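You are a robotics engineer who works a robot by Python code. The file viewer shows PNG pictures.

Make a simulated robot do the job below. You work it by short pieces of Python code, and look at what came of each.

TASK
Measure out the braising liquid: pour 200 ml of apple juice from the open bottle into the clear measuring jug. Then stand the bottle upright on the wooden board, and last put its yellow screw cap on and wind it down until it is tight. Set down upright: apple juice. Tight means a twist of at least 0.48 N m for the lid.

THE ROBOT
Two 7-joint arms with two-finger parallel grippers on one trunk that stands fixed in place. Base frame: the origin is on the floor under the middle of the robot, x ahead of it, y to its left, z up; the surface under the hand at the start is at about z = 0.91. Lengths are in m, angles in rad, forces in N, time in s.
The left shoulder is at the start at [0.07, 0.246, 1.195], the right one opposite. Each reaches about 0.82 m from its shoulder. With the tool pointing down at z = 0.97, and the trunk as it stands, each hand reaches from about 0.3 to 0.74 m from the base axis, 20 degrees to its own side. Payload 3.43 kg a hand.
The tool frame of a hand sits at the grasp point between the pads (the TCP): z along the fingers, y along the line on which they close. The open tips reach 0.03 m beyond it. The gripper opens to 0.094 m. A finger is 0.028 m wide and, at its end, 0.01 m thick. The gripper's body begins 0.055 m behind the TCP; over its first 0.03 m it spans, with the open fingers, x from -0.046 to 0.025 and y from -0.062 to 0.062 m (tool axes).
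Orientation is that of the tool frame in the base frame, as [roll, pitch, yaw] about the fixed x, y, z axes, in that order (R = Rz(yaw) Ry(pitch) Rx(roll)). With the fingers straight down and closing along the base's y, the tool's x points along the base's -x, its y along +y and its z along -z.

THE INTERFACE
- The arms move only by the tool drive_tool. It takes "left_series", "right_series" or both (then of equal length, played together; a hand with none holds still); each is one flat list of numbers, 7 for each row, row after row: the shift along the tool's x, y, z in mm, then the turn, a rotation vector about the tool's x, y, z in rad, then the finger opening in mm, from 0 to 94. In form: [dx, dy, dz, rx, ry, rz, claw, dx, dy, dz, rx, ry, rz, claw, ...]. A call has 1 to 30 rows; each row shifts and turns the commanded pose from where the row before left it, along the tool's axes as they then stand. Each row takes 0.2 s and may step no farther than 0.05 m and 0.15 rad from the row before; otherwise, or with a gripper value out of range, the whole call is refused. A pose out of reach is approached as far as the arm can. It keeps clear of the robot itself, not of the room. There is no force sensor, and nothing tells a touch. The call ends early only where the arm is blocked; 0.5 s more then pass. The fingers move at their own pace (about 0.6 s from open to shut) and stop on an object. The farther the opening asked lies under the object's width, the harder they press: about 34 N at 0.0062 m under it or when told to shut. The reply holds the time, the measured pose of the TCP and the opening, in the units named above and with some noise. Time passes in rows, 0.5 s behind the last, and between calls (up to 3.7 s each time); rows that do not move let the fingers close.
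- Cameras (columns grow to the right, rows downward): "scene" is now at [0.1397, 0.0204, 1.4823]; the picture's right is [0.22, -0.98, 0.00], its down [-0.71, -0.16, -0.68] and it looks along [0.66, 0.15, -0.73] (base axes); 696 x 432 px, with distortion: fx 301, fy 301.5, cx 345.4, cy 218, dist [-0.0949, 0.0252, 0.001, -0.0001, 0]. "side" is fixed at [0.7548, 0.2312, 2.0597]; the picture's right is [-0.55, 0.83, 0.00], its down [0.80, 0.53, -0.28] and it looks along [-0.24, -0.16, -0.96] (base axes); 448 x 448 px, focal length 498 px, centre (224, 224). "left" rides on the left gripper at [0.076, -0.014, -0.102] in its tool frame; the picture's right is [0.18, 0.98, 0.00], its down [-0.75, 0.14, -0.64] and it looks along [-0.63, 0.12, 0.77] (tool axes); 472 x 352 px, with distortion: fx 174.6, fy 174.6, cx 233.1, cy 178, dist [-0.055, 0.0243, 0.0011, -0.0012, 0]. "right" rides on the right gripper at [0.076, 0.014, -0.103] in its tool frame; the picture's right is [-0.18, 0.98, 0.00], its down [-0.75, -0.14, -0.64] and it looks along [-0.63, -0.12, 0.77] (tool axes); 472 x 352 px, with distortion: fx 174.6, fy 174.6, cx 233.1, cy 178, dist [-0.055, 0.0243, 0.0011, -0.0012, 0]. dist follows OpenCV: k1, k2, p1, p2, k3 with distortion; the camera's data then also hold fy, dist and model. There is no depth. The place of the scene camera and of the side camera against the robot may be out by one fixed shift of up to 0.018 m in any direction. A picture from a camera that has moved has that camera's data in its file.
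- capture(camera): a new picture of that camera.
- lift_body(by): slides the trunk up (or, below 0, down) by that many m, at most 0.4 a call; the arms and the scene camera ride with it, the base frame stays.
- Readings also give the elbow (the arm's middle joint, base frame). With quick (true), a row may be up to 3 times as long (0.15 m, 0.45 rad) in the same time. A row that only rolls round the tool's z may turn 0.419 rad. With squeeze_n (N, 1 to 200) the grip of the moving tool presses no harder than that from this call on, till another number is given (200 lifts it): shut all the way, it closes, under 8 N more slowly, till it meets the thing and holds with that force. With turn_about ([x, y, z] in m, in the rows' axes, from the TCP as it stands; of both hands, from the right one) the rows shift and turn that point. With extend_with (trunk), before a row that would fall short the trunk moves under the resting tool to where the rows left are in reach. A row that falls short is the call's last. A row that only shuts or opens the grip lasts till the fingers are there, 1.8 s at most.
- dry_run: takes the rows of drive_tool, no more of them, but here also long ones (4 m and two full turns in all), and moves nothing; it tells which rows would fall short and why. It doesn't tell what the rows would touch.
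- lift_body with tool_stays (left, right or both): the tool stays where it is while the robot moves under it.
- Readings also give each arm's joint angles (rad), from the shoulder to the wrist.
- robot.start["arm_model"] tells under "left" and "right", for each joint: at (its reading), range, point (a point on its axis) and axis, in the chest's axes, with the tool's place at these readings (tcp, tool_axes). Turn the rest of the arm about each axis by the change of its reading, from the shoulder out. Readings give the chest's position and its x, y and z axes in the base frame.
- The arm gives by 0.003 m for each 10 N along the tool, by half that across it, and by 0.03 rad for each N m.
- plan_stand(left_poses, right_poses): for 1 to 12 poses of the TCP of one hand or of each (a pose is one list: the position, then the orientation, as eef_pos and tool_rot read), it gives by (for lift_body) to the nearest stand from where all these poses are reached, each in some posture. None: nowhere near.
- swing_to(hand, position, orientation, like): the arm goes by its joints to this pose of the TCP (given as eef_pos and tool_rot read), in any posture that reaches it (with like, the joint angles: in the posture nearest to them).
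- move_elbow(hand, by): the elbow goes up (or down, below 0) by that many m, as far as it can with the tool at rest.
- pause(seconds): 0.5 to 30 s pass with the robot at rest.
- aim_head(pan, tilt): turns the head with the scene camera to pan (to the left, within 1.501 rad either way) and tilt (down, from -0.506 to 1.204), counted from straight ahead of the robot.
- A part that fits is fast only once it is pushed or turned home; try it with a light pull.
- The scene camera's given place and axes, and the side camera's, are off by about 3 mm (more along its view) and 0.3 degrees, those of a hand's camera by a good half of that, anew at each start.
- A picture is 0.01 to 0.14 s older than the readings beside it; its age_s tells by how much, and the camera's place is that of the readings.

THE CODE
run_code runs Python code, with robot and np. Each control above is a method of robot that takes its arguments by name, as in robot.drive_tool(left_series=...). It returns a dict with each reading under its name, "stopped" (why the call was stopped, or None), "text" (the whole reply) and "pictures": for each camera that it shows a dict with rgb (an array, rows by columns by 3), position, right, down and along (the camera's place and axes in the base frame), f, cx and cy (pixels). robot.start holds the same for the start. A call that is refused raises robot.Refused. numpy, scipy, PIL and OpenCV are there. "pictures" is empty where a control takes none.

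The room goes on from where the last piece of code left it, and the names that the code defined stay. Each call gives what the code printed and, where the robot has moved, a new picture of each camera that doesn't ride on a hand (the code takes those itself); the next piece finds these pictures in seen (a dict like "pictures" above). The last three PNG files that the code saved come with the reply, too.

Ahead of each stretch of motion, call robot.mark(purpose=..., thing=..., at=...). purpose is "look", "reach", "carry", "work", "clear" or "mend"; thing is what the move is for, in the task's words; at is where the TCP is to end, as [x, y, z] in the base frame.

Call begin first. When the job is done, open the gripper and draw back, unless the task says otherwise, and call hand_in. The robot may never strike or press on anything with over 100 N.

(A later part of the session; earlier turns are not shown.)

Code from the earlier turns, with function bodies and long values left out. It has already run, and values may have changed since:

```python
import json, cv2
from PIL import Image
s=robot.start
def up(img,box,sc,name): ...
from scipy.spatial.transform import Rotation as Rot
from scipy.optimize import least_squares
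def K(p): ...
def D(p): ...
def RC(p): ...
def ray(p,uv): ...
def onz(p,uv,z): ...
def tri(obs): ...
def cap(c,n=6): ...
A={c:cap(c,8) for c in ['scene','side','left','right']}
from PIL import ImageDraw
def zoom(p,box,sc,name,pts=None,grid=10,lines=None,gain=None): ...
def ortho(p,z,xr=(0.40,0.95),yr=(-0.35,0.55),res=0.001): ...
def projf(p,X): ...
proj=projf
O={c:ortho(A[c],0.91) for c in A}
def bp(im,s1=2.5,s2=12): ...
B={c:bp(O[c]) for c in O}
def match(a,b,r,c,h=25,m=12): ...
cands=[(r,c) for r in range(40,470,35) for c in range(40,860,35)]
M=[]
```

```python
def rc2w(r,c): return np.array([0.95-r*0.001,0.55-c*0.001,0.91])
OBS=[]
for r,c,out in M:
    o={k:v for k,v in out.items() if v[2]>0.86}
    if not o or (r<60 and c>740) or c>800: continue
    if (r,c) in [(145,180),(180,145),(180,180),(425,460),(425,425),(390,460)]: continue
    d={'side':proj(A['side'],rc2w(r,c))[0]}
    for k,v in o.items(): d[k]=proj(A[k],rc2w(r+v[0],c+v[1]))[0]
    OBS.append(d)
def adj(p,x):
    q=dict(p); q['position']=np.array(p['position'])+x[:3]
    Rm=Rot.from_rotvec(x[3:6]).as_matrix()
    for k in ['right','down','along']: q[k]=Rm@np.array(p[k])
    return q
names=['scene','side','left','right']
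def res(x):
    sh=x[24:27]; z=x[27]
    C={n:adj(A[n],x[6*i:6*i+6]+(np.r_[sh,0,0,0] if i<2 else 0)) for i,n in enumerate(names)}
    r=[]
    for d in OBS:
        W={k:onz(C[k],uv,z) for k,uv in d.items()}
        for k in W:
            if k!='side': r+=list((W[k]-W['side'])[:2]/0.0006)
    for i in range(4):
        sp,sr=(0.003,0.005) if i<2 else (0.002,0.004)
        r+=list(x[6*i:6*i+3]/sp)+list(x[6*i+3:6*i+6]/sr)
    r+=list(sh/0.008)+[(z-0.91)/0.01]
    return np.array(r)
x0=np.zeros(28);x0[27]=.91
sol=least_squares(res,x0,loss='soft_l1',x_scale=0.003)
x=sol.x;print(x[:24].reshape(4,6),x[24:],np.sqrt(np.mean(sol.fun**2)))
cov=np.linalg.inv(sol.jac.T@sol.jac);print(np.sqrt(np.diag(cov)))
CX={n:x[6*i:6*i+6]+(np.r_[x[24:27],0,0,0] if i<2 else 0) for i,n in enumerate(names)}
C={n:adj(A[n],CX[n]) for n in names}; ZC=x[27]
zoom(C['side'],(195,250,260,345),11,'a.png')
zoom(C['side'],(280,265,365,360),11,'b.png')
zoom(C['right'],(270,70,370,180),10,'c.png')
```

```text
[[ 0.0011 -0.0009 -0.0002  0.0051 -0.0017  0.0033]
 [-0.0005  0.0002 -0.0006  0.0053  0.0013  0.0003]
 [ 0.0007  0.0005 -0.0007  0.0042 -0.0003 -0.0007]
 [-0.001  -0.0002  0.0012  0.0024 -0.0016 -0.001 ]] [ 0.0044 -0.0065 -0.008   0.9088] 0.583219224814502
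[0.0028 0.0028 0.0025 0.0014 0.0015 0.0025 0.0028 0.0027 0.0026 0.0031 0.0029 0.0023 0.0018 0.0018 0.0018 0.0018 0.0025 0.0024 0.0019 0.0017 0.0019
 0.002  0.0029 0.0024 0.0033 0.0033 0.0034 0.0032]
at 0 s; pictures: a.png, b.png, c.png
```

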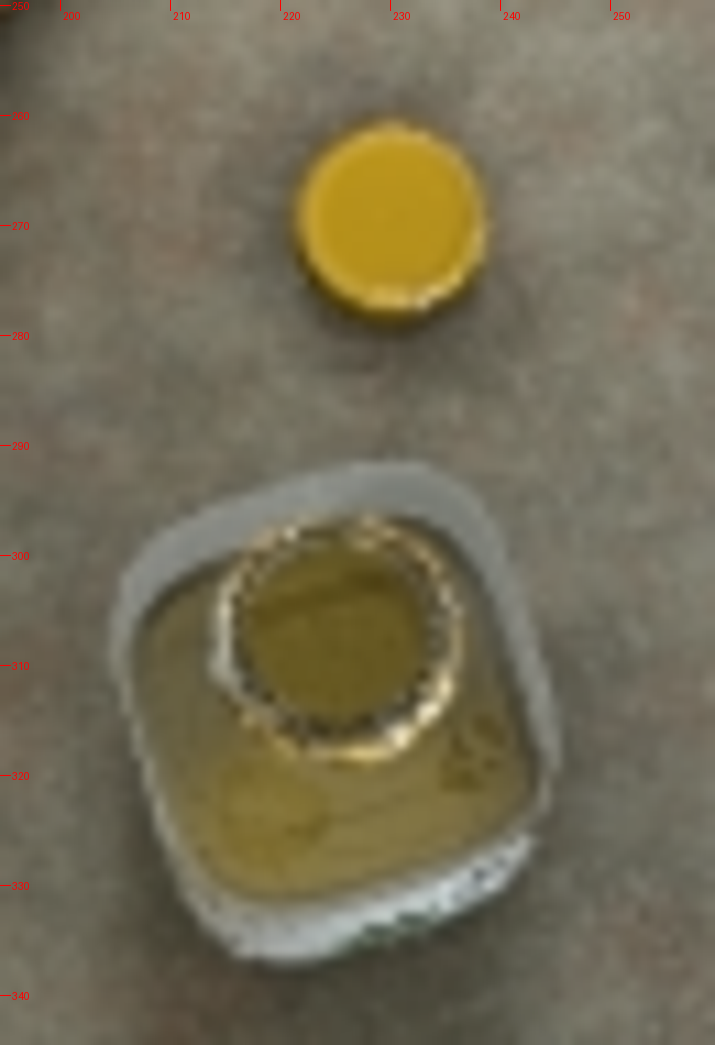

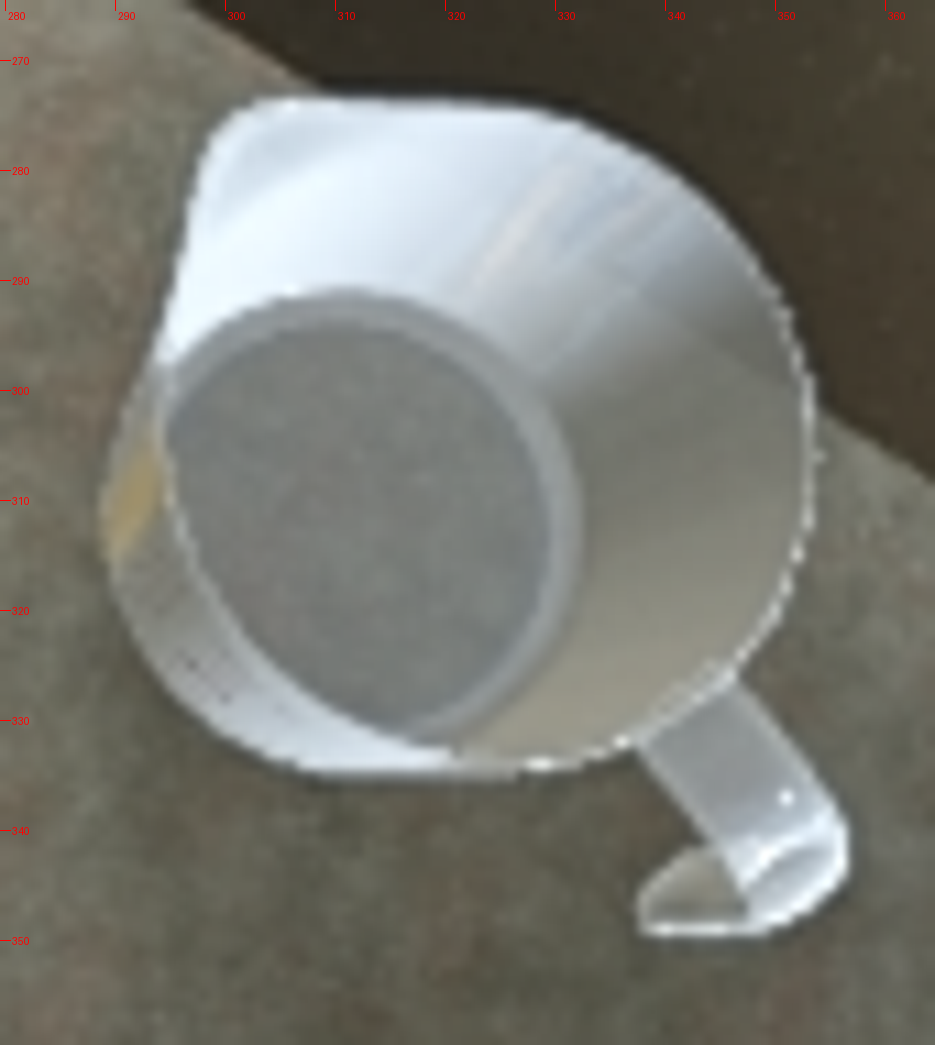

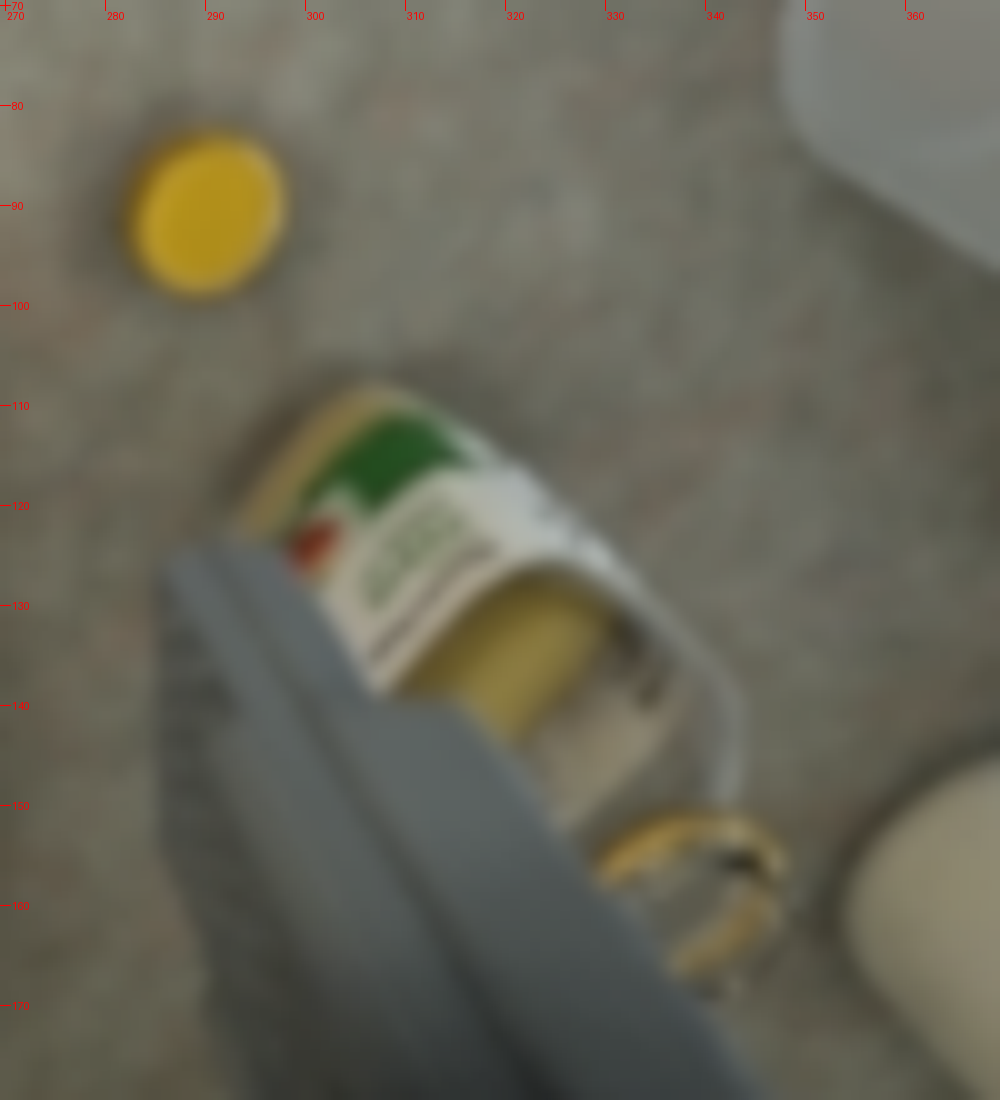

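```python
def Z(box,sc,pts): return [np.array([box[0]+X/sc-.5,box[1]+Y/sc-.5]) for X,Y in pts]
capc=tri([(C['side'],(230.1,269.2)),(C['scene'],(342.8,244.6)),(C['right'],(290.4,91.2))]);print('cap top',capc)
ring=tri([(C['side'],(225.3,307.4)),(C['scene'],(328.6,142.3))]);print('ring',ring)
def fitcirc(obs,x0):
    def f(x):
        r=[]
        for p,uvs in obs:
            for uv in uvs:
                w=onz(p,uv,x[2]); r.append(np.hypot(*(w[:2]-x[:2]))-x[3])
        return np.array(r)
    s_=least_squares(f,x0); return s_.x,np.std(s_.fun)
bs=(200,165);bl=(165,55);bd=(280,265)
rim=fitcirc([(C['scene'],Z(bs,11,[(400,167),(480,147),(560,143),(640,157),(720,195),(770,245),(175,335),(158,400),(170,475),(230,535),(320,570),(400,575)])),
 (C['left'],Z(bl,11,[(560,252),(650,272),(750,337),(820,425),(860,550),(852,650),(750,820),(660,875),(560,890),(450,875),(340,810),(275,730)])),
 (C['side'],Z(bd,11,[(600,127),(700,195),(780,305),(812,430),(795,560),(600,752),(530,765),(400,740),(280,670),(200,560),(167,450)]))],[.53,.32,1.06,.058]);print('rim',rim)
fl=fitcirc([(C['scene'],Z(bs,11,[(455,850),(480,795),(560,728),(660,702),(760,722),(810,765),(820,850),(770,920),(680,970),(590,980),(500,950),(462,900)])),
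 (C['left'],Z(bl,11,[(423,380),(440,465),(500,540),(600,568),(690,540),(745,470),(760,400),(440,290)])),
 (C['side'],Z(bd,11,[(200,385),(270,335),(350,323),(450,355),(520,425),(552,530),(530,620),(470,690)]))],[.53,.32,.915,.04]);print('floor inner',fl)
fo=fitcirc([(C['scene'],Z(bs,11,[(430,830),(480,752),(560,695),(670,670),(770,690)])),
 (C['left'],Z(bl,11,[(392,380),(410,470),(480,560),(600,597),(700,565),(762,480),(410,290)])),
 (C['side'],Z(bd,11,[(190,340),(270,297),(350,288),(460,320),(545,405),(583,520),(560,630),(490,712)]))],[.53,.32,.92,.045]);print('floor outer',fo)
def circ(c,r,n=72,ax=None):
    t=np.linspace(0,2*np.pi,n+1); return np.array(c)+r*np.stack([np.cos(t),np.sin(t),0*t],1)
for uv in Z(bs,11,[(590,1022),(700,1000),(800,930),(865,830),(480,990)]): 
    w=onz(C['scene'],uv,ZC+0.003); print(w,np.hypot(*(w[:2]-fl[0][:2])))
for uv in Z(bl,11,[(580,164),(500,182),(690,200)]): 
    w=onz(C['left'],uv,ZC+0.003); print(w,np.hypot(*(w[:2]-fl[0][:2])))
```

```text
cap top (array([0.5618, 0.1173, 0.9236]), [array([-0.04, -0.11]), array([-0.09,  0.14]), array([0.04, 0.18])])
ring (array([0.6622, 0.1689, 1.1273]), [array([-0.06, -0.02]), array([-0.06,  0.  ])])
rim (array([0.5392, 0.3242, 1.0564, 0.059 ]), np.float64(0.0005652138440508348))
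floor inner (array([0.5392, 0.3243, 0.9094, 0.0408]), np.float64(0.0008992742198047598))
floor outer (array([0.5391, 0.3237, 0.9107, 0.0479]), np.float64(0.0004830467645811191))
[0.489  0.3123 0.9118] 0.05165297093965812
[0.4996 0.2918 0.9118] 0.05126768164426039
[0.5216 0.2781 0.9118] 0.04944999032623327
[0.5505 0.2745 0.9118] 0.050995423276618705
[0.4913 0.3388 0.9118] 0.05013881781968973
[0.489  0.3157 0.9118] 0.050959784981862245
[0.4959 0.2981 0.9118] 0.05060098727255854
[0.4916 0.3416 0.9118] 0.05065479208663127
at 0 s; pictures: none, as the robot has not moved
```

```python
def sdf_rs(P,c,a,rc,yaw):
    d=np.atleast_2d(P)[:,:2]-c; cs,sn=np.cos(yaw),np.sin(yaw)
    q=np.abs(np.stack([d[:,0]*cs+d[:,1]*sn,-d[:,0]*sn+d[:,1]*cs],1))-(a-rc)
    return np.linalg.norm(np.maximum(q,0),axis=1)+np.minimum(q.max(1),0)-rc
def rsq(c,a,rc,yaw,z,n=10):
    pts=[]
    for k in range(4):
        for t in np.linspace(0,np.pi/2,n):
            an=k*np.pi/2+t; cc=(a-rc)*np.sqrt(2)*np.array([np.cos(k*np.pi/2+np.pi/4),np.sin(k*np.pi/2+np.pi/4)])
            pts.append(cc+rc*np.array([np.cos(an),np.sin(an)]))
    pts.append(pts[0]);pts=np.array(pts);cs,sn=np.cos(yaw),np.sin(yaw)
    return np.c_[pts@np.array([[cs,sn],[-sn,cs]])+c,np.full(len(pts),z)]
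bb=(295,120)
lab_s=Z(bb,8,[(150,410),(200,378),(250,354),(300,343),(350,357),(400,392),(432,425),(420,468),(380,495),(330,522),(280,535),(230,525),(190,503),(150,470)])
lab_d=Z((195,250),11,[(112,620),(135,560),(200,515),(300,475),(390,461),(450,475),(500,540),(535,640),(557,740),(118,720),(145,820)])
def f(x):
    W=np.array([onz(C['scene'],u,x[5]) for u in lab_s]+[onz(C['side'],u,x[5]) for u in lab_d])
    return sdf_rs(W,x[:2],x[2],x[3],x[4])
so=least_squares(f,[.662,.169,.038,.018,.85,1.04]);print(so.x,np.degrees(so.x[4]),np.std(so.fun))
BC,BA,BR,BY,ZL=so.x[:2],so.x[2],so.x[3],so.x[4],so.x[5]
liq=Z(bb,8,[(210,495),(250,472),(305,460),(350,472),(375,490)])
for wall in [0.0005,0.0015,0.003]:
    g=least_squares(lambda z:sdf_rs(np.array([onz(C['scene'],u,z[0]) for u in liq]),BC,BA-wall,BR-wall,BY),[1.0]);print(wall,g.x,np.std(g.fun))
ZQ=g.x[0]
L=[]
for z,a,rc in [(ZC+.005,BA-.001,BR),(ZL,BA,BR),(ZQ,BA-.003,BR-.003),(1.127,.0205,.0205),(1.145,.017,.017)]:
    L.append(rsq(BC,a,rc,BY,z))
zoom(C['scene'],(300,122,360,232),10,'a.png',lines=[(proj(C['scene'],l),(255,0,0)) for l in L])
zoom(C['scene'],(310,124,350,184),18,'b.png',gain=(40,180))
zoom(C['side'],(195,285,255,345),14,'c.png',lines=[(proj(C['side'],l),(255,0,0)) for l in L])
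```

```text
[0.6615 0.1682 0.038  0.0265 0.9201 1.0443] 52.71624236276133 0.0007953285843218838
0.0005 [1.0003] 0.0005861277485629312
0.0015 [1.0013] 0.000457165025820945
0.003 [1.0028] 0.00030530557988497415
at 0 s; pictures: a.png, b.png, c.png
```

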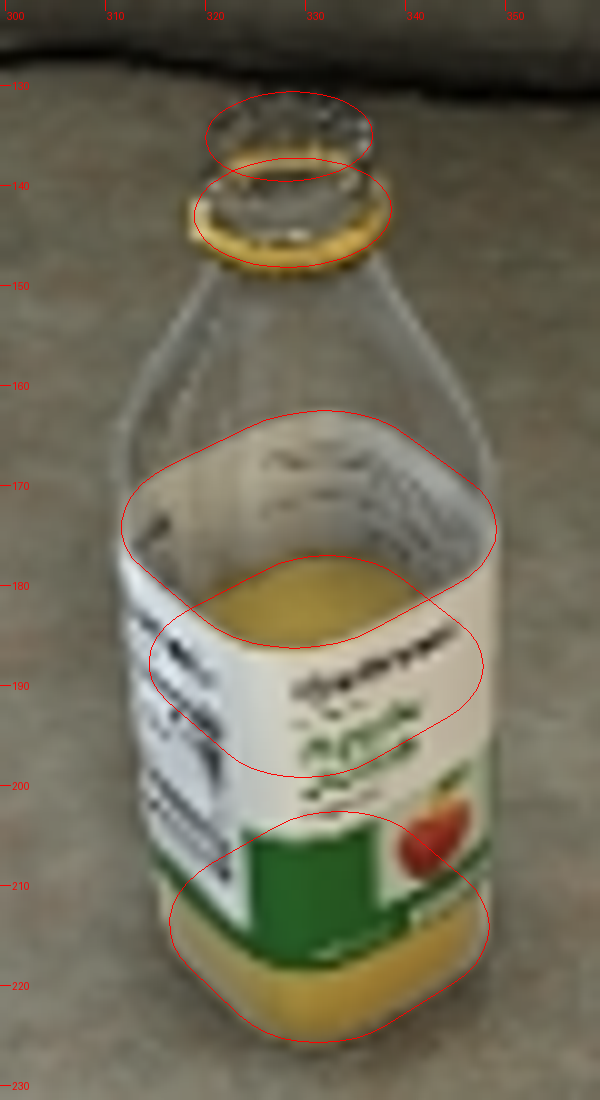

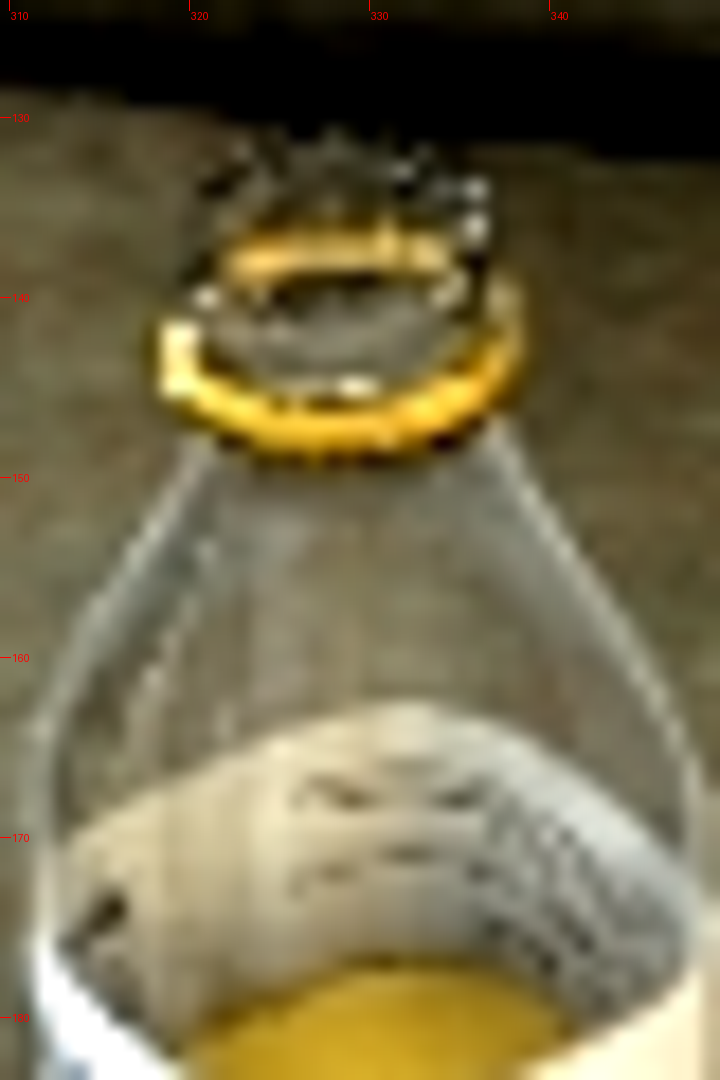

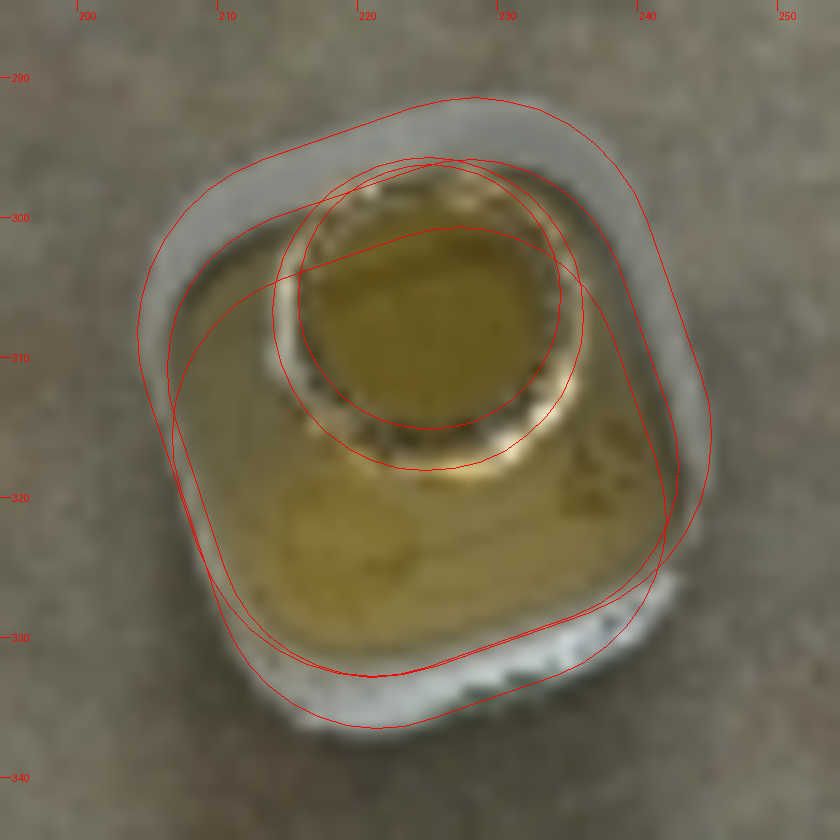

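```python
BC=np.array([0.6618,0.1685]); HB=0.236
# bottle interior voxels (bottle frame: u toward pour side, h up)
g=np.arange(-0.04,0.0401,0.001); hh=np.arange(0.0025,HB,0.001)
U,V=np.meshgrid(g,g,indexing='ij')
def interior(sh0=0.150,sh1=0.212,a0=0.0372,rn=0.015):
    pts=[]
    for h in hh:
        t=np.clip((h-sh0)/(sh1-sh0),0,1); w=0.7*t+0.3*t*t*(3-2*t)
        a=a0+(rn-a0)*w; n=3.2+(2-3.2)*t
        if h<0.012: a-=0.006*(1-h/0.012)**2
        m=(np.abs(U/a)**n+np.abs(V/a)**n)<=1
        pts.append(np.c_[U[m],np.full(m.sum(),h)])
    return np.vstack(pts)
VX=interior()
print('full',len(VX)/1000,'start',(VX[:,1]<1.0012-ZC).sum()/1000)
def held(th,VX=VX,rn=0.015):
    z=VX[:,1]*np.cos(th)-VX[:,0]*np.sin(th); zl=HB*np.cos(th)-rn*np.sin(th)
    return np.clip((zl-z)/0.001+.5,0,1).sum()/1000
for d in range(68,90,1): print(d,round(held(np.radians(d))),end=' | ')
print()
# board: corners in top views
for z in [0.92,0.925,0.93,0.935]:
    Oa={k:bp(ortho(C[k],z,xr=(0.45,0.9),yr=(-0.28,0.06)),1.5,8) for k in ['side','scene','left','right']}
    print(z,[np.round(match(Oa['side'],Oa[k],225,170,h=85,m=14) or (0,0,0),2) for k in ['scene','left','right']])
Image.fromarray(np.hstack([ortho(C[k],0.928,xr=(0.45,0.9),yr=(-0.28,0.06)) for k in ['side','scene','left','right']])).save('a.png')
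AM=s['arm_model']; CH=np.array([-0.0006,-0.0001,1.1952])
def fk(hand,q,ch=None):
    m=AM[hand]; R=np.eye(3); t=np.zeros(3); pts=[]
    for i in range(7):
        a=np.array(m['axis'][i]);a=a/np.linalg.norm(a);p=np.array(m['point'][i])
        pts.append(R@p+t)
        Ri=Rot.from_rotvec(a*(q[i]-m['at'][i])).as_matrix()
        t=R@(p-Ri@p)+t; R=R@Ri
    ch=CH if ch is None else ch
    return R@np.array(m['tcp'])+t+ch, R@np.array(m['tool_axes']).T, np.array(pts)+ch
print(fk('right',s['right_joint angles'])[:2])
```

```text
full 905.522 start 444.094
68 822 | 69 812 | 70 801 | 71 789 | 72 775 | 73 759 | 74 742 | 75 722 | 76 698 | 77 671 | 78 641 | 79 608 | 80 575 | 81 540 | 82 506 | 83 471 | 84 437 | 85 402 | 86 368 | 87 334 | 88 300 | 89 266 | 
0.92 [array([-11.22,  -0.12,   0.85]), array([-6.63,  5.24,  0.65]), array([-5.8 , -1.89,  0.72])]
0.925 [array([-6.03,  0.23,  0.87]), array([-3.88,  1.8 ,  0.54]), array([-2.83, -1.25,  0.73])]
0.93 [array([-0.72,  0.57,  0.87]), array([-0.81, -1.25,  0.42]), array([ 0.02, -0.66,  0.73])]
0.935 [array([4.47, 0.88, 0.88]), array([ 2.22, -4.26,  0.34]), array([ 2.96, -0.08,  0.73])]
(array([ 0.4872, -0.0317,  1.3375]), array([[-1.    , -0.0002,  0.0029],
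       [-0.0002,  1.    ,  0.0021],
       [-0.0029,  0.0021, -1.    ]]))
at 0 s; pictures: a.png
```

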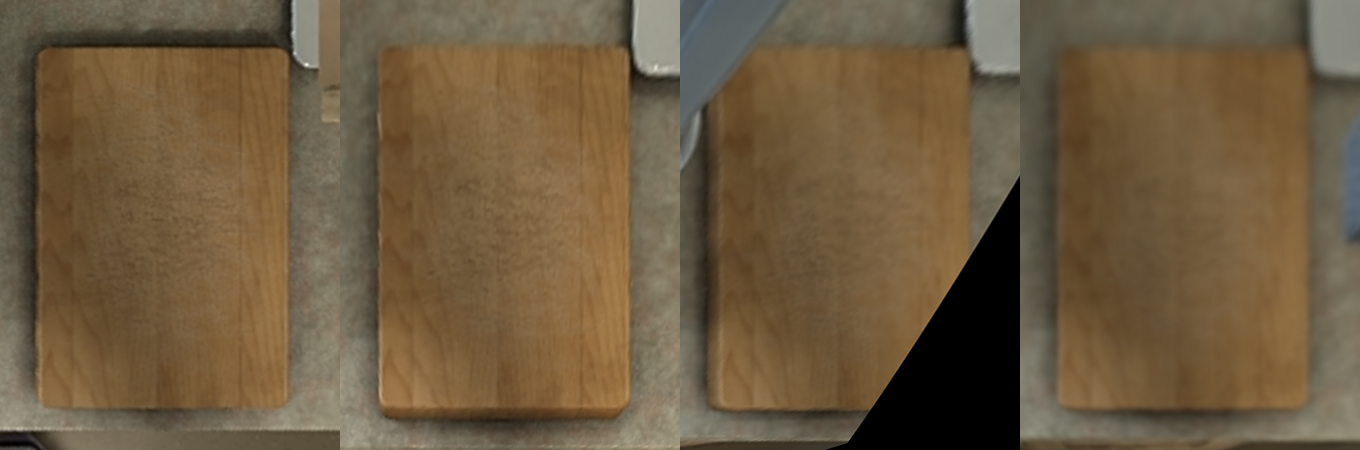

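```python
from scipy.spatial.transform import Slerp
from scipy.interpolate import CubicSpline
ZB=0.9305
def Rz(a): return Rot.from_euler('z',a).as_matrix()
def Rside(head,pitch):   # camera on top, fingers along heading, pitched down
    z=np.array([np.cos(head)*np.cos(pitch),np.sin(head)*np.cos(pitch),-np.sin(pitch)])
    x=np.array([np.cos(head)*np.sin(pitch),np.sin(head)*np.sin(pitch),np.cos(pitch)])
    return np.c_[x,np.cross(z,x),z]
RD=np.diag([-1.,1,-1])
def Rdown(head,fwd=0): return Rz(head)@Rot.from_euler('y',-fwd).as_matrix()@RD
def pose(r,h): return np.array(r[h+'_eef_pos']),Rot.from_euler('xyz',r[h+'_tool_rot']).as_matrix()
CMD={h:pose(s,h) for h in ['left','right']}
def rows(start,poses,claws):
    p,R=start; out=[]
    if np.isscalar(claws): claws=[claws]*len(poses)
    for (p2,R2),c in zip(poses,claws):
        out+=list(R.T@(p2-p)*1000)+list(Rot.from_matrix(R.T@R2).as_rotvec())+[c]
        p,R=p2,R2
    return [float(v) for v in out]
def ease(n,a=0.25):
    t=(np.arange(n)+.5)/n; v=np.minimum(1,np.minimum(t,1-t)/a+0.1); return np.cumsum(v)/v.sum()
def bez(pts,t):
    pts=[np.array(p,float) for p in pts]
    while len(pts)>1: pts=[a*(1-t)+b*t for a,b in zip(pts[:-1],pts[1:])]
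    return pts[0]
def slerp(R0,R1,t): return R0@Rot.from_rotvec(Rot.from_matrix(R0.T@R1).as_rotvec()*t).as_matrix()
def path(start,ctrl,R1,n,rot_end=1.0,a=0.25):
    return [(bez([start[0]]+list(ctrl),t),slerp(start[1],R1,min(1,t/rot_end))) for t in ease(n,a)]
def stepmax(rw):
    a=np.array(rw).reshape(-1,7); return np.linalg.norm(a[:,:3],axis=1).max().round(1),np.linalg.norm(a[:,3:6],axis=1).max().round(3)
def ik(hand,q,p,R,ch=None,it=30):
    q=np.array(q,float); rg=np.array(AM[hand]['range'])
    for _ in range(it):
        p0,R0,_p=fk(hand,q,ch); e=np.r_[p-p0,0.3*Rot.from_matrix(R@R0.T).as_rotvec()]
        if np.linalg.norm(e)<1e-4: break
        J=np.zeros((6,7))
        for i in range(7):
            d=q.copy();d[i]+=1e-5;p1,R1,_p=fk(hand,d,ch);J[:,i]=np.r_[p1-p0,0.3*Rot.from_matrix(R1@R0.T).as_rotvec()]/1e-5
        q=np.clip(q+J.T@np.linalg.solve(J@J.T+1e-4*np.eye(6),e),rg[:,0],rg[:,1])
    return q,np.linalg.norm(e)
def sim(hand,q,poses,ch=None,ev=3):
    for i,(p,R) in enumerate(poses):
        q,e=ik(hand,q,p,R,ch)
        if i%ev==0 or i==len(poses)-1 or e>1e-3: print(i,np.round(q,2),round(e,4),fk(hand,q,ch)[2][3].round(2))
    return q
HEAD=np.radians(52.7); PIT=np.radians(12); HG=0.095
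RG=Rside(HEAD,PIT); PG=np.r_[BC,ZC+HG]; PPRE=PG-0.09*RG[:,2]
print(PPRE,np.degrees(Rot.from_matrix(RD.T@RG).magnitude()))
pr=path(CMD['right'],[[0.50,-0.03,1.20],PPRE-0.07*RG[:,2]+[0,0,0.01],PPRE],RG,26,0.97)
q=sim('right',s['right_joint angles'],pr)
JC=np.array([0.5392,0.3242])
hl=np.radians(-25); RV=Rdown(hl,np.radians(35)); PV=np.r_[JC-0.102*np.array([np.cos(hl),np.sin(hl)]),0.953]
pl=path(CMD['left'],[[0.41,0.385,1.25],[0.39,0.39,1.02],PV],RV,26,0.9)
ql=sim('left',s['left_joint angles'],pl)
rr=rows(CMD['right'],pr,94);rl=rows(CMD['left'],pl,94);print(stepmax(rr),stepmax(rl))
print(robot.dry_run(left_series=rl,right_series=rr)['text'])
```

```text
[0.6085 0.0985 1.0225] 139.64387505294363
0 [ 2.67 -0.04  0.72  1.02  0.47 -2.14  1.38] 0.0 [ 0.22 -0.22  1.44]
3 [ 2.66  0.02  0.69  1.13  0.46 -1.96  1.4 ] 0.0 [ 0.22 -0.23  1.44]
6 [ 2.62  0.11  0.64  1.31  0.44 -1.63  1.41] 0.0 [ 0.23 -0.26  1.44]
9 [ 2.55  0.18  0.6   1.46  0.47 -1.26  1.39] 0.0 [ 0.25 -0.28  1.42]
12 [ 2.42  0.25  0.61  1.57  0.53 -0.9   1.31] 0.0 [ 0.28 -0.3   1.39]
15 [ 2.22  0.33  0.7   1.62  0.64 -0.54  1.16] 0.0 [ 0.31 -0.32  1.35]
18 [ 1.87  0.45  1.    1.63  0.73 -0.17  0.88] 0.0 [ 0.33 -0.35  1.26]
21 [1.3  0.49 1.58 1.6  0.52 0.22 0.65] 0.0001 [ 0.33 -0.36  1.12]
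24 [1.11 0.42 1.76 1.56 0.34 0.31 0.67] 0.0 [ 0.32 -0.34  1.08]
25 [1.11 0.41 1.76 1.55 0.35 0.31 0.67] 0.0 [ 0.32 -0.34  1.08]
0 [ 2.88 -0.03 -0.36  1.31  0.75 -1.93  0.28] 0.0 [0.17 0.25 1.47]
3 [ 2.96 -0.04 -0.38  1.47  0.69 -1.78  0.14] 0.0 [0.15 0.24 1.48]
4 [ 2.97 -0.09 -0.44  1.55  0.73 -1.7   0.03] 0.0051 [0.15 0.23 1.48]
5 [ 2.97 -0.17 -0.52  1.64  0.8  -1.63 -0.13] 0.0046 [0.14 0.21 1.47]
6 [ 2.97 -0.24 -0.58  1.73  0.87 -1.56 -0.27] 0.0022 [0.14 0.19 1.47]
9 [ 2.97 -0.3  -0.65  1.98  0.98 -1.32 -0.64] 0.0003 [0.14 0.18 1.47]
12 [ 2.96 -0.23 -0.63  2.16  1.03 -1.04 -1.  ] 0.0 [0.14 0.2  1.47]
15 [ 2.93 -0.04 -0.59  2.27  1.12 -0.75 -1.4 ] 0.0 [0.16 0.25 1.47]
18 [ 2.89  0.26 -0.53  2.29  1.22 -0.47 -1.87] 0.0 [0.16 0.33 1.46]
21 [ 2.86  0.58 -0.47  2.25  1.3  -0.24 -2.28] 0.0 [0.16 0.42 1.41]
24 [ 2.81  0.68 -0.41  2.21  1.31 -0.15 -2.38] 0.0 [0.17 0.44 1.39]
25 [ 2.8   0.69 -0.4   2.21  1.31 -0.14 -2.39] 0.0001 [0.17 0.44 1.39]
(np.float64(20.8), np.float64(0.121)) (np.float64(21.6), np.float64(0.04))
every row is in reach
at 0 s; pictures: scene, side
```

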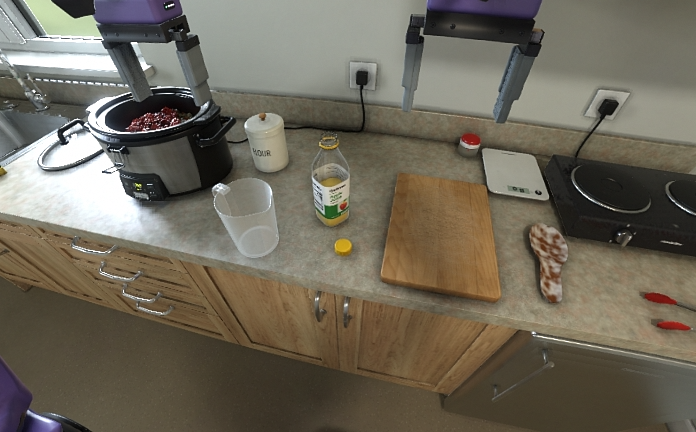

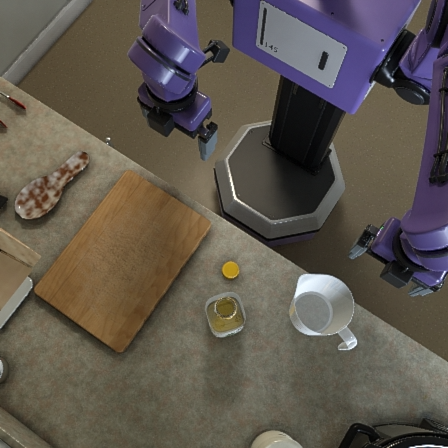

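```python
def box(x,y,z,n=5):
    return np.array(np.meshgrid(np.linspace(*x,n),np.linspace(*y,n),np.linspace(*z,n))).reshape(3,-1).T
def handpts(gap=0.094):
    f=[box((-.014,.014),(sg*gap/2,sg*(gap/2+.012)),(-.055,.03)) for sg in(1,-1)]
    return np.vstack(f+[box((-.046,.025),(-.065,.065),(-.085,-.055)),box((-.055,.05),(-.06,.06),(-.2,-.085)),box((.05,.105),(-.035,.035),(-.135,-.085))])
HP=handpts()
def d_jug(W):
    r=np.hypot(*(W[:,:2]-JC).T); an=np.arctan2(*(W[:,:2]-JC).T[::-1])
    zz=np.clip(W[:,2],ZC,1.057); rj=0.0505+(zz-ZC)*0.06
    rj=rj+0.016*np.exp(-((an+1.9)/0.35)**2)*np.clip((zz-1.0)/0.056,0,1)+0.045*(np.abs(an-1.25)<0.25)
    return np.hypot(np.maximum(r-rj,0),np.maximum(W[:,2]-1.06,0)).min()
def d_bot(W,c=None,z0=None):
    c=BC if c is None else c; z0=ZC if z0 is None else z0
    h=W[:,2]-z0; sh=np.clip((h-.15)/.062,0,1)*0.018
    return np.hypot(np.maximum(sdf_rs(W,c,BA,BR,BY)+sh,0),np.maximum(h-HB,0)).min()
def clear(poses,HP=HP):
    o=[]
    for p,R in poses:
        W=HP@R.T+p; m=W[:,0]>0.45
        o.append([d_jug(W),d_bot(W),(W[m,2].min()-ZC) if m.any() else 1])
    return np.array(o)
print('left',clear(pl).min(0),clear(pl).argmin(0));print('right',clear(pr).min(0),clear(pr).argmin(0))
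print('grasp',clear([(PG,RG)],handpts()[250:]))
# pour pose
hv=np.array([np.cos(HEAD),np.sin(HEAD),0]); uv_=np.array([-np.sin(HEAD),np.cos(HEAD),0])
def Rt(th): return Rot.from_rotvec(-hv*th).as_matrix()
print(Rt(1.5)@[0,0,1],uv_)
LIP=np.array([0,0,HB-HG])+0.016*uv_     # from TCP, upright
def pourpose(th,lipw): return lipw-Rt(th)@LIP, Rt(th)@RG
LW=np.r_[JC-0.015*uv_[:2],1.088]
seq=[(PG,RG),(PG+[0,0,.05],RG)]+[pourpose(np.radians(a),LW+[0,0,0.1*(1-a/80)**1*(a<80)]-uv_*0.1*max(0,1-a/70)) for a in [10,20,30,40,50,60,70,80,85,90,93]]
q2=sim('right',q,seq,ev=1)
```

```text
left [0.0349 0.2133 0.0116] [25 25 25]
right [0.1112 0.0303 0.0776] [25 25 25]
grasp [[0.1014 0.0106 0.0589]]
[-0.7935  0.6045  0.0707] [-0.7955  0.606   0.    ]
0 [1.22 0.08 1.64 1.05 0.51 0.11 0.69] 0.0001 [ 0.34 -0.24  1.1 ]
1 [1.34 0.11 1.6  1.13 0.58 0.18 0.72] 0.0 [ 0.35 -0.25  1.13]
2 [ 1.26 -0.14  1.68  0.9   0.34  0.23  0.62] 0.0 [ 0.34 -0.18  1.11]
3 [ 1.25 -0.14  1.69  0.89  0.2   0.24  0.56] 0.0 [ 0.34 -0.18  1.11]
4 [ 1.24 -0.15  1.7   0.88  0.06  0.26  0.51] 0.0 [ 0.34 -0.18  1.11]
5 [ 1.23 -0.15  1.71  0.88 -0.08  0.29  0.45] 0.0 [ 0.34 -0.17  1.11]
6 [ 1.24 -0.15  1.7   0.9  -0.21  0.32  0.39] 0.0 [ 0.34 -0.18  1.11]
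7 [ 1.25 -0.14  1.68  0.92 -0.32  0.37  0.34] 0.0 [ 0.34 -0.18  1.11]
8 [ 1.28 -0.14  1.64  0.95 -0.41  0.43  0.27] 0.0 [ 0.34 -0.18  1.12]
9 [ 1.31 -0.14  1.6   0.95 -0.49  0.45  0.21] 0.0 [ 0.34 -0.18  1.12]
10 [ 1.35 -0.13  1.58  0.97 -0.5   0.47  0.17] 0.0 [ 0.35 -0.18  1.13]
11 [ 1.38 -0.13  1.55  0.98 -0.51  0.49  0.12] 0.0 [ 0.35 -0.18  1.14]
12 [ 1.41 -0.13  1.53  0.99 -0.51  0.5   0.1 ] 0.0 [ 0.35 -0.18  1.15]
at 0 s; pictures: none, as the robot has not moved
```

```python
PV[2]=0.959
pl=path(CMD['left'],[[0.41,0.385,1.25],[0.39,0.39,1.02],PV],RV,26,0.9)
GAP={'left':94,'right':94}; LOG=[]
def go(left=None,right=None,lc=None,rc=None,show=True,**kw):
    global last
    a={}
    if left is not None: a['left_series']=rows(CMD['left'],left,GAP['left'] if lc is None else lc)
    if right is not None: a['right_series']=rows(CMD['right'],right,GAP['right'] if rc is None else rc)
    r=robot.drive_tool(**a,**kw); last=r; LOG.append(r)
    for h,ps in(('left',left),('right',right)):
        if ps is not None:
            CMD[h]=ps[-1]; GAP[h]=a[h+'_series'][-1]
            p,R=pose(r,h)
            if show: print(h,p,'err mm',((p-CMD[h][0])*1000).round(1),'rot err',Rot.from_matrix(R@CMD[h][1].T).as_rotvec().round(4),'gap',r[h+'_finger_gap'],'q',np.round(r[h+'_joint angles'],2),'elbow',r[h+'_elbow'])
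    if show or r['stopped']: print('t',r['time_s'],'stopped',r['stopped'],'chest',r['chest position'])
    return r
robot.mark(purpose='reach',thing='apple juice',at=PPRE.tolist())
r=go(left=pl,right=pr)
L0=cap('left',8);R1=cap('right',4)
zoom(L0,(0,0,472,352),3,'a.png',grid=50);zoom(R1,(0,0,472,352),3,'b.png',grid=50,lines=[(proj(R1,rsq(BC,BA,BR,BY,z)),(255,0,0)) for z in (ZC+.003,ZL)])
```

```text
left [0.4456 0.3673 0.9591] err mm [-1.2 -0.   0.1] rot err [-0.0018  0.0051  0.0001] gap 0.0939 q [ 2.65  0.34 -0.45  2.22  1.72 -0.52 -2.38] elbow [0.2181, 0.3554, 1.4199]
right [0.607  0.0986 1.0234] err mm [-1.5  0.1  0.9] rot err [ 0.0046 -0.      0.0005] gap 0.094 q [1.11 0.42 1.76 1.56 0.33 0.3  0.69] elbow [0.3206, -0.3367, 1.0788]
t 5.9 stopped None chest [-0.0006, -0.0001, 1.1953]
at 6 s; pictures: scene, side, a.png, b.png
```

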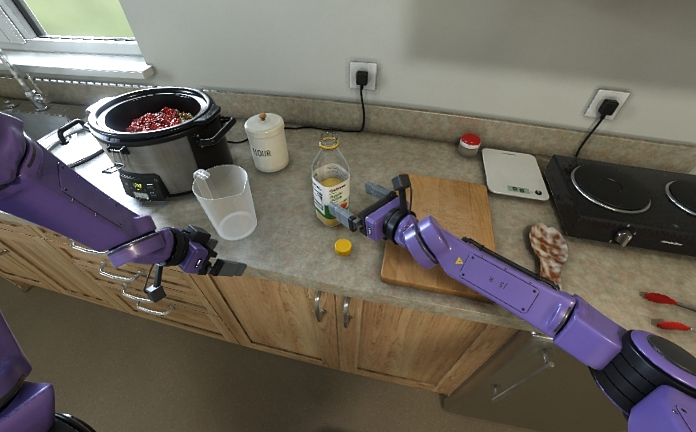

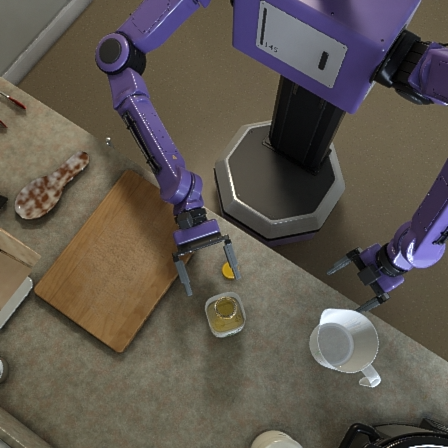

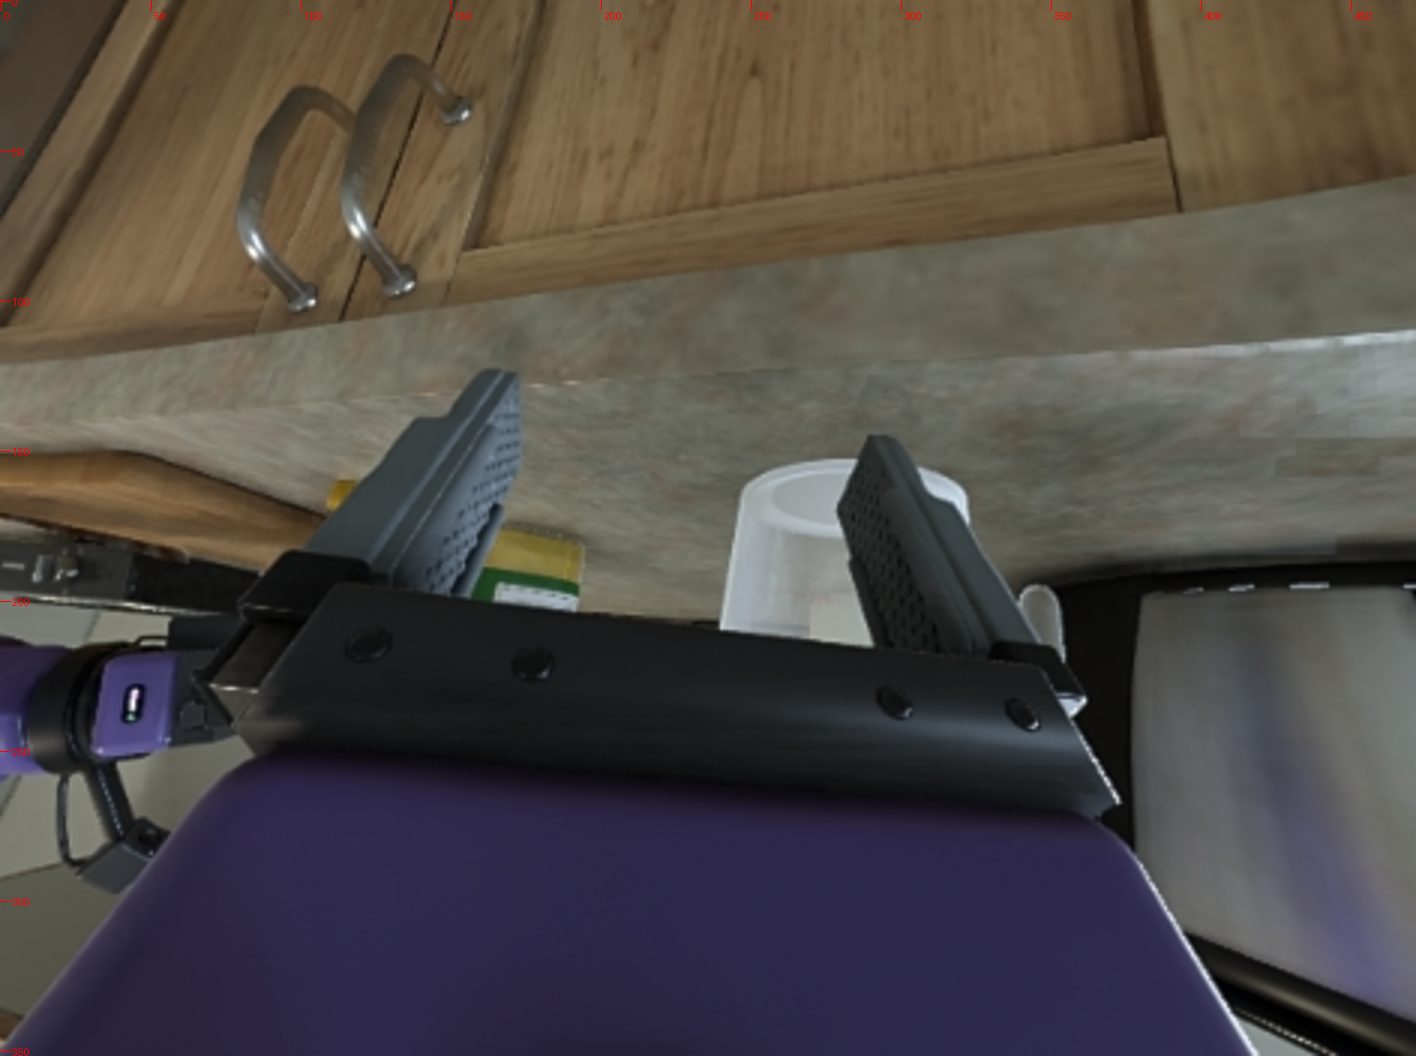

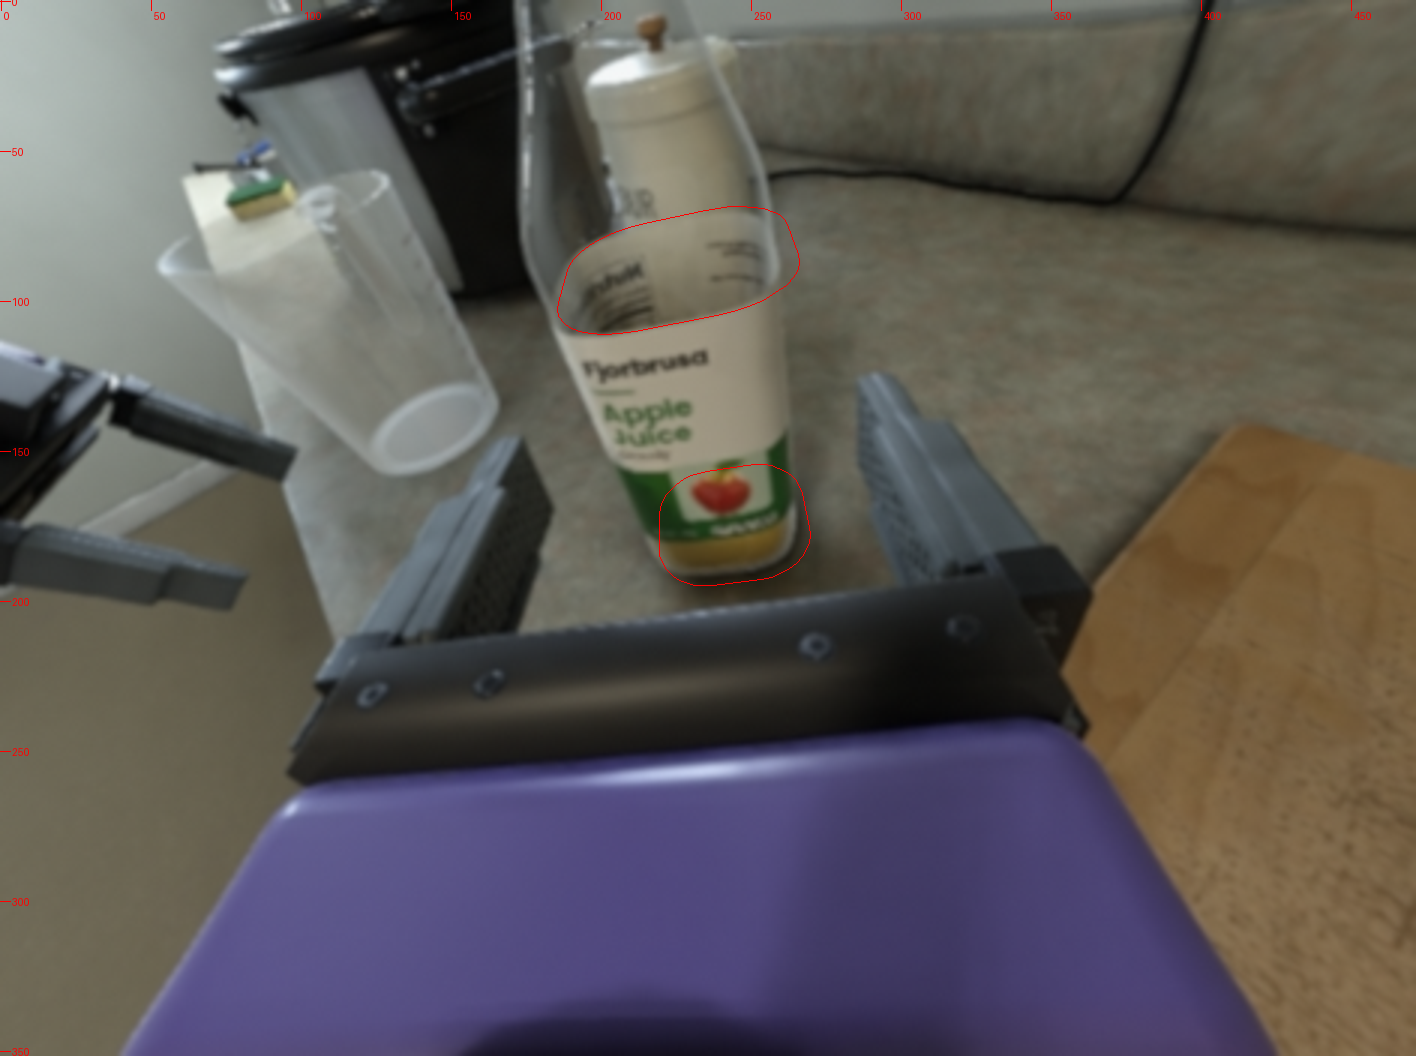

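```python
def capA(c,n=6): return adj(cap(c,n),CX[c]) if c in('scene','side') else cap(c,n)
S1=capA('scene');D1=capA('side')
zoom(S1,(180,150,280,250),10,'a.png',gain=(60,230))
zoom(D1,(295,295,395,395),10,'b.png')
zoom(L0,(225,140,335,220),11,'c.png',gain=(90,240))
print(r['text'])
```

```text
time_s: 5.9
left_eef_pos: [0.4456, 0.3673, 0.9591]
left_tool_rot: [-3.137, 0.607, 2.708]
left_finger_gap: 0.0939
left_joint angles: [2.651, 0.337, -0.452, 2.215, 1.723, -0.518, -2.379]
left_elbow: [0.2181, 0.3554, 1.4199]
right_eef_pos: [0.607, 0.0986, 1.0234]
right_tool_rot: [-3.128, -1.365, 0.907]
right_finger_gap: 0.094
right_joint angles: [1.112, 0.417, 1.759, 1.559, 0.332, 0.305, 0.693]
right_elbow: [0.3206, -0.3367, 1.0788]
left joints allow a turn about the tool's z of: [1.047, -5.411]
right joints allow a turn about the tool's z of: [3.491, -5.934]
trunk travel left (down, up): [-0.775, 0.065]
chest position: [-0.0006, -0.0001, 1.1953]
chest axes: [[1.0, 0.0, -0.0001], [0.0, 1.0, -0.0001], [0.0001, 0.0001, 1.0]]
head pan, tilt: [0.222, 0.822]
at 6 s; pictures: a.png, b.png, c.png
```

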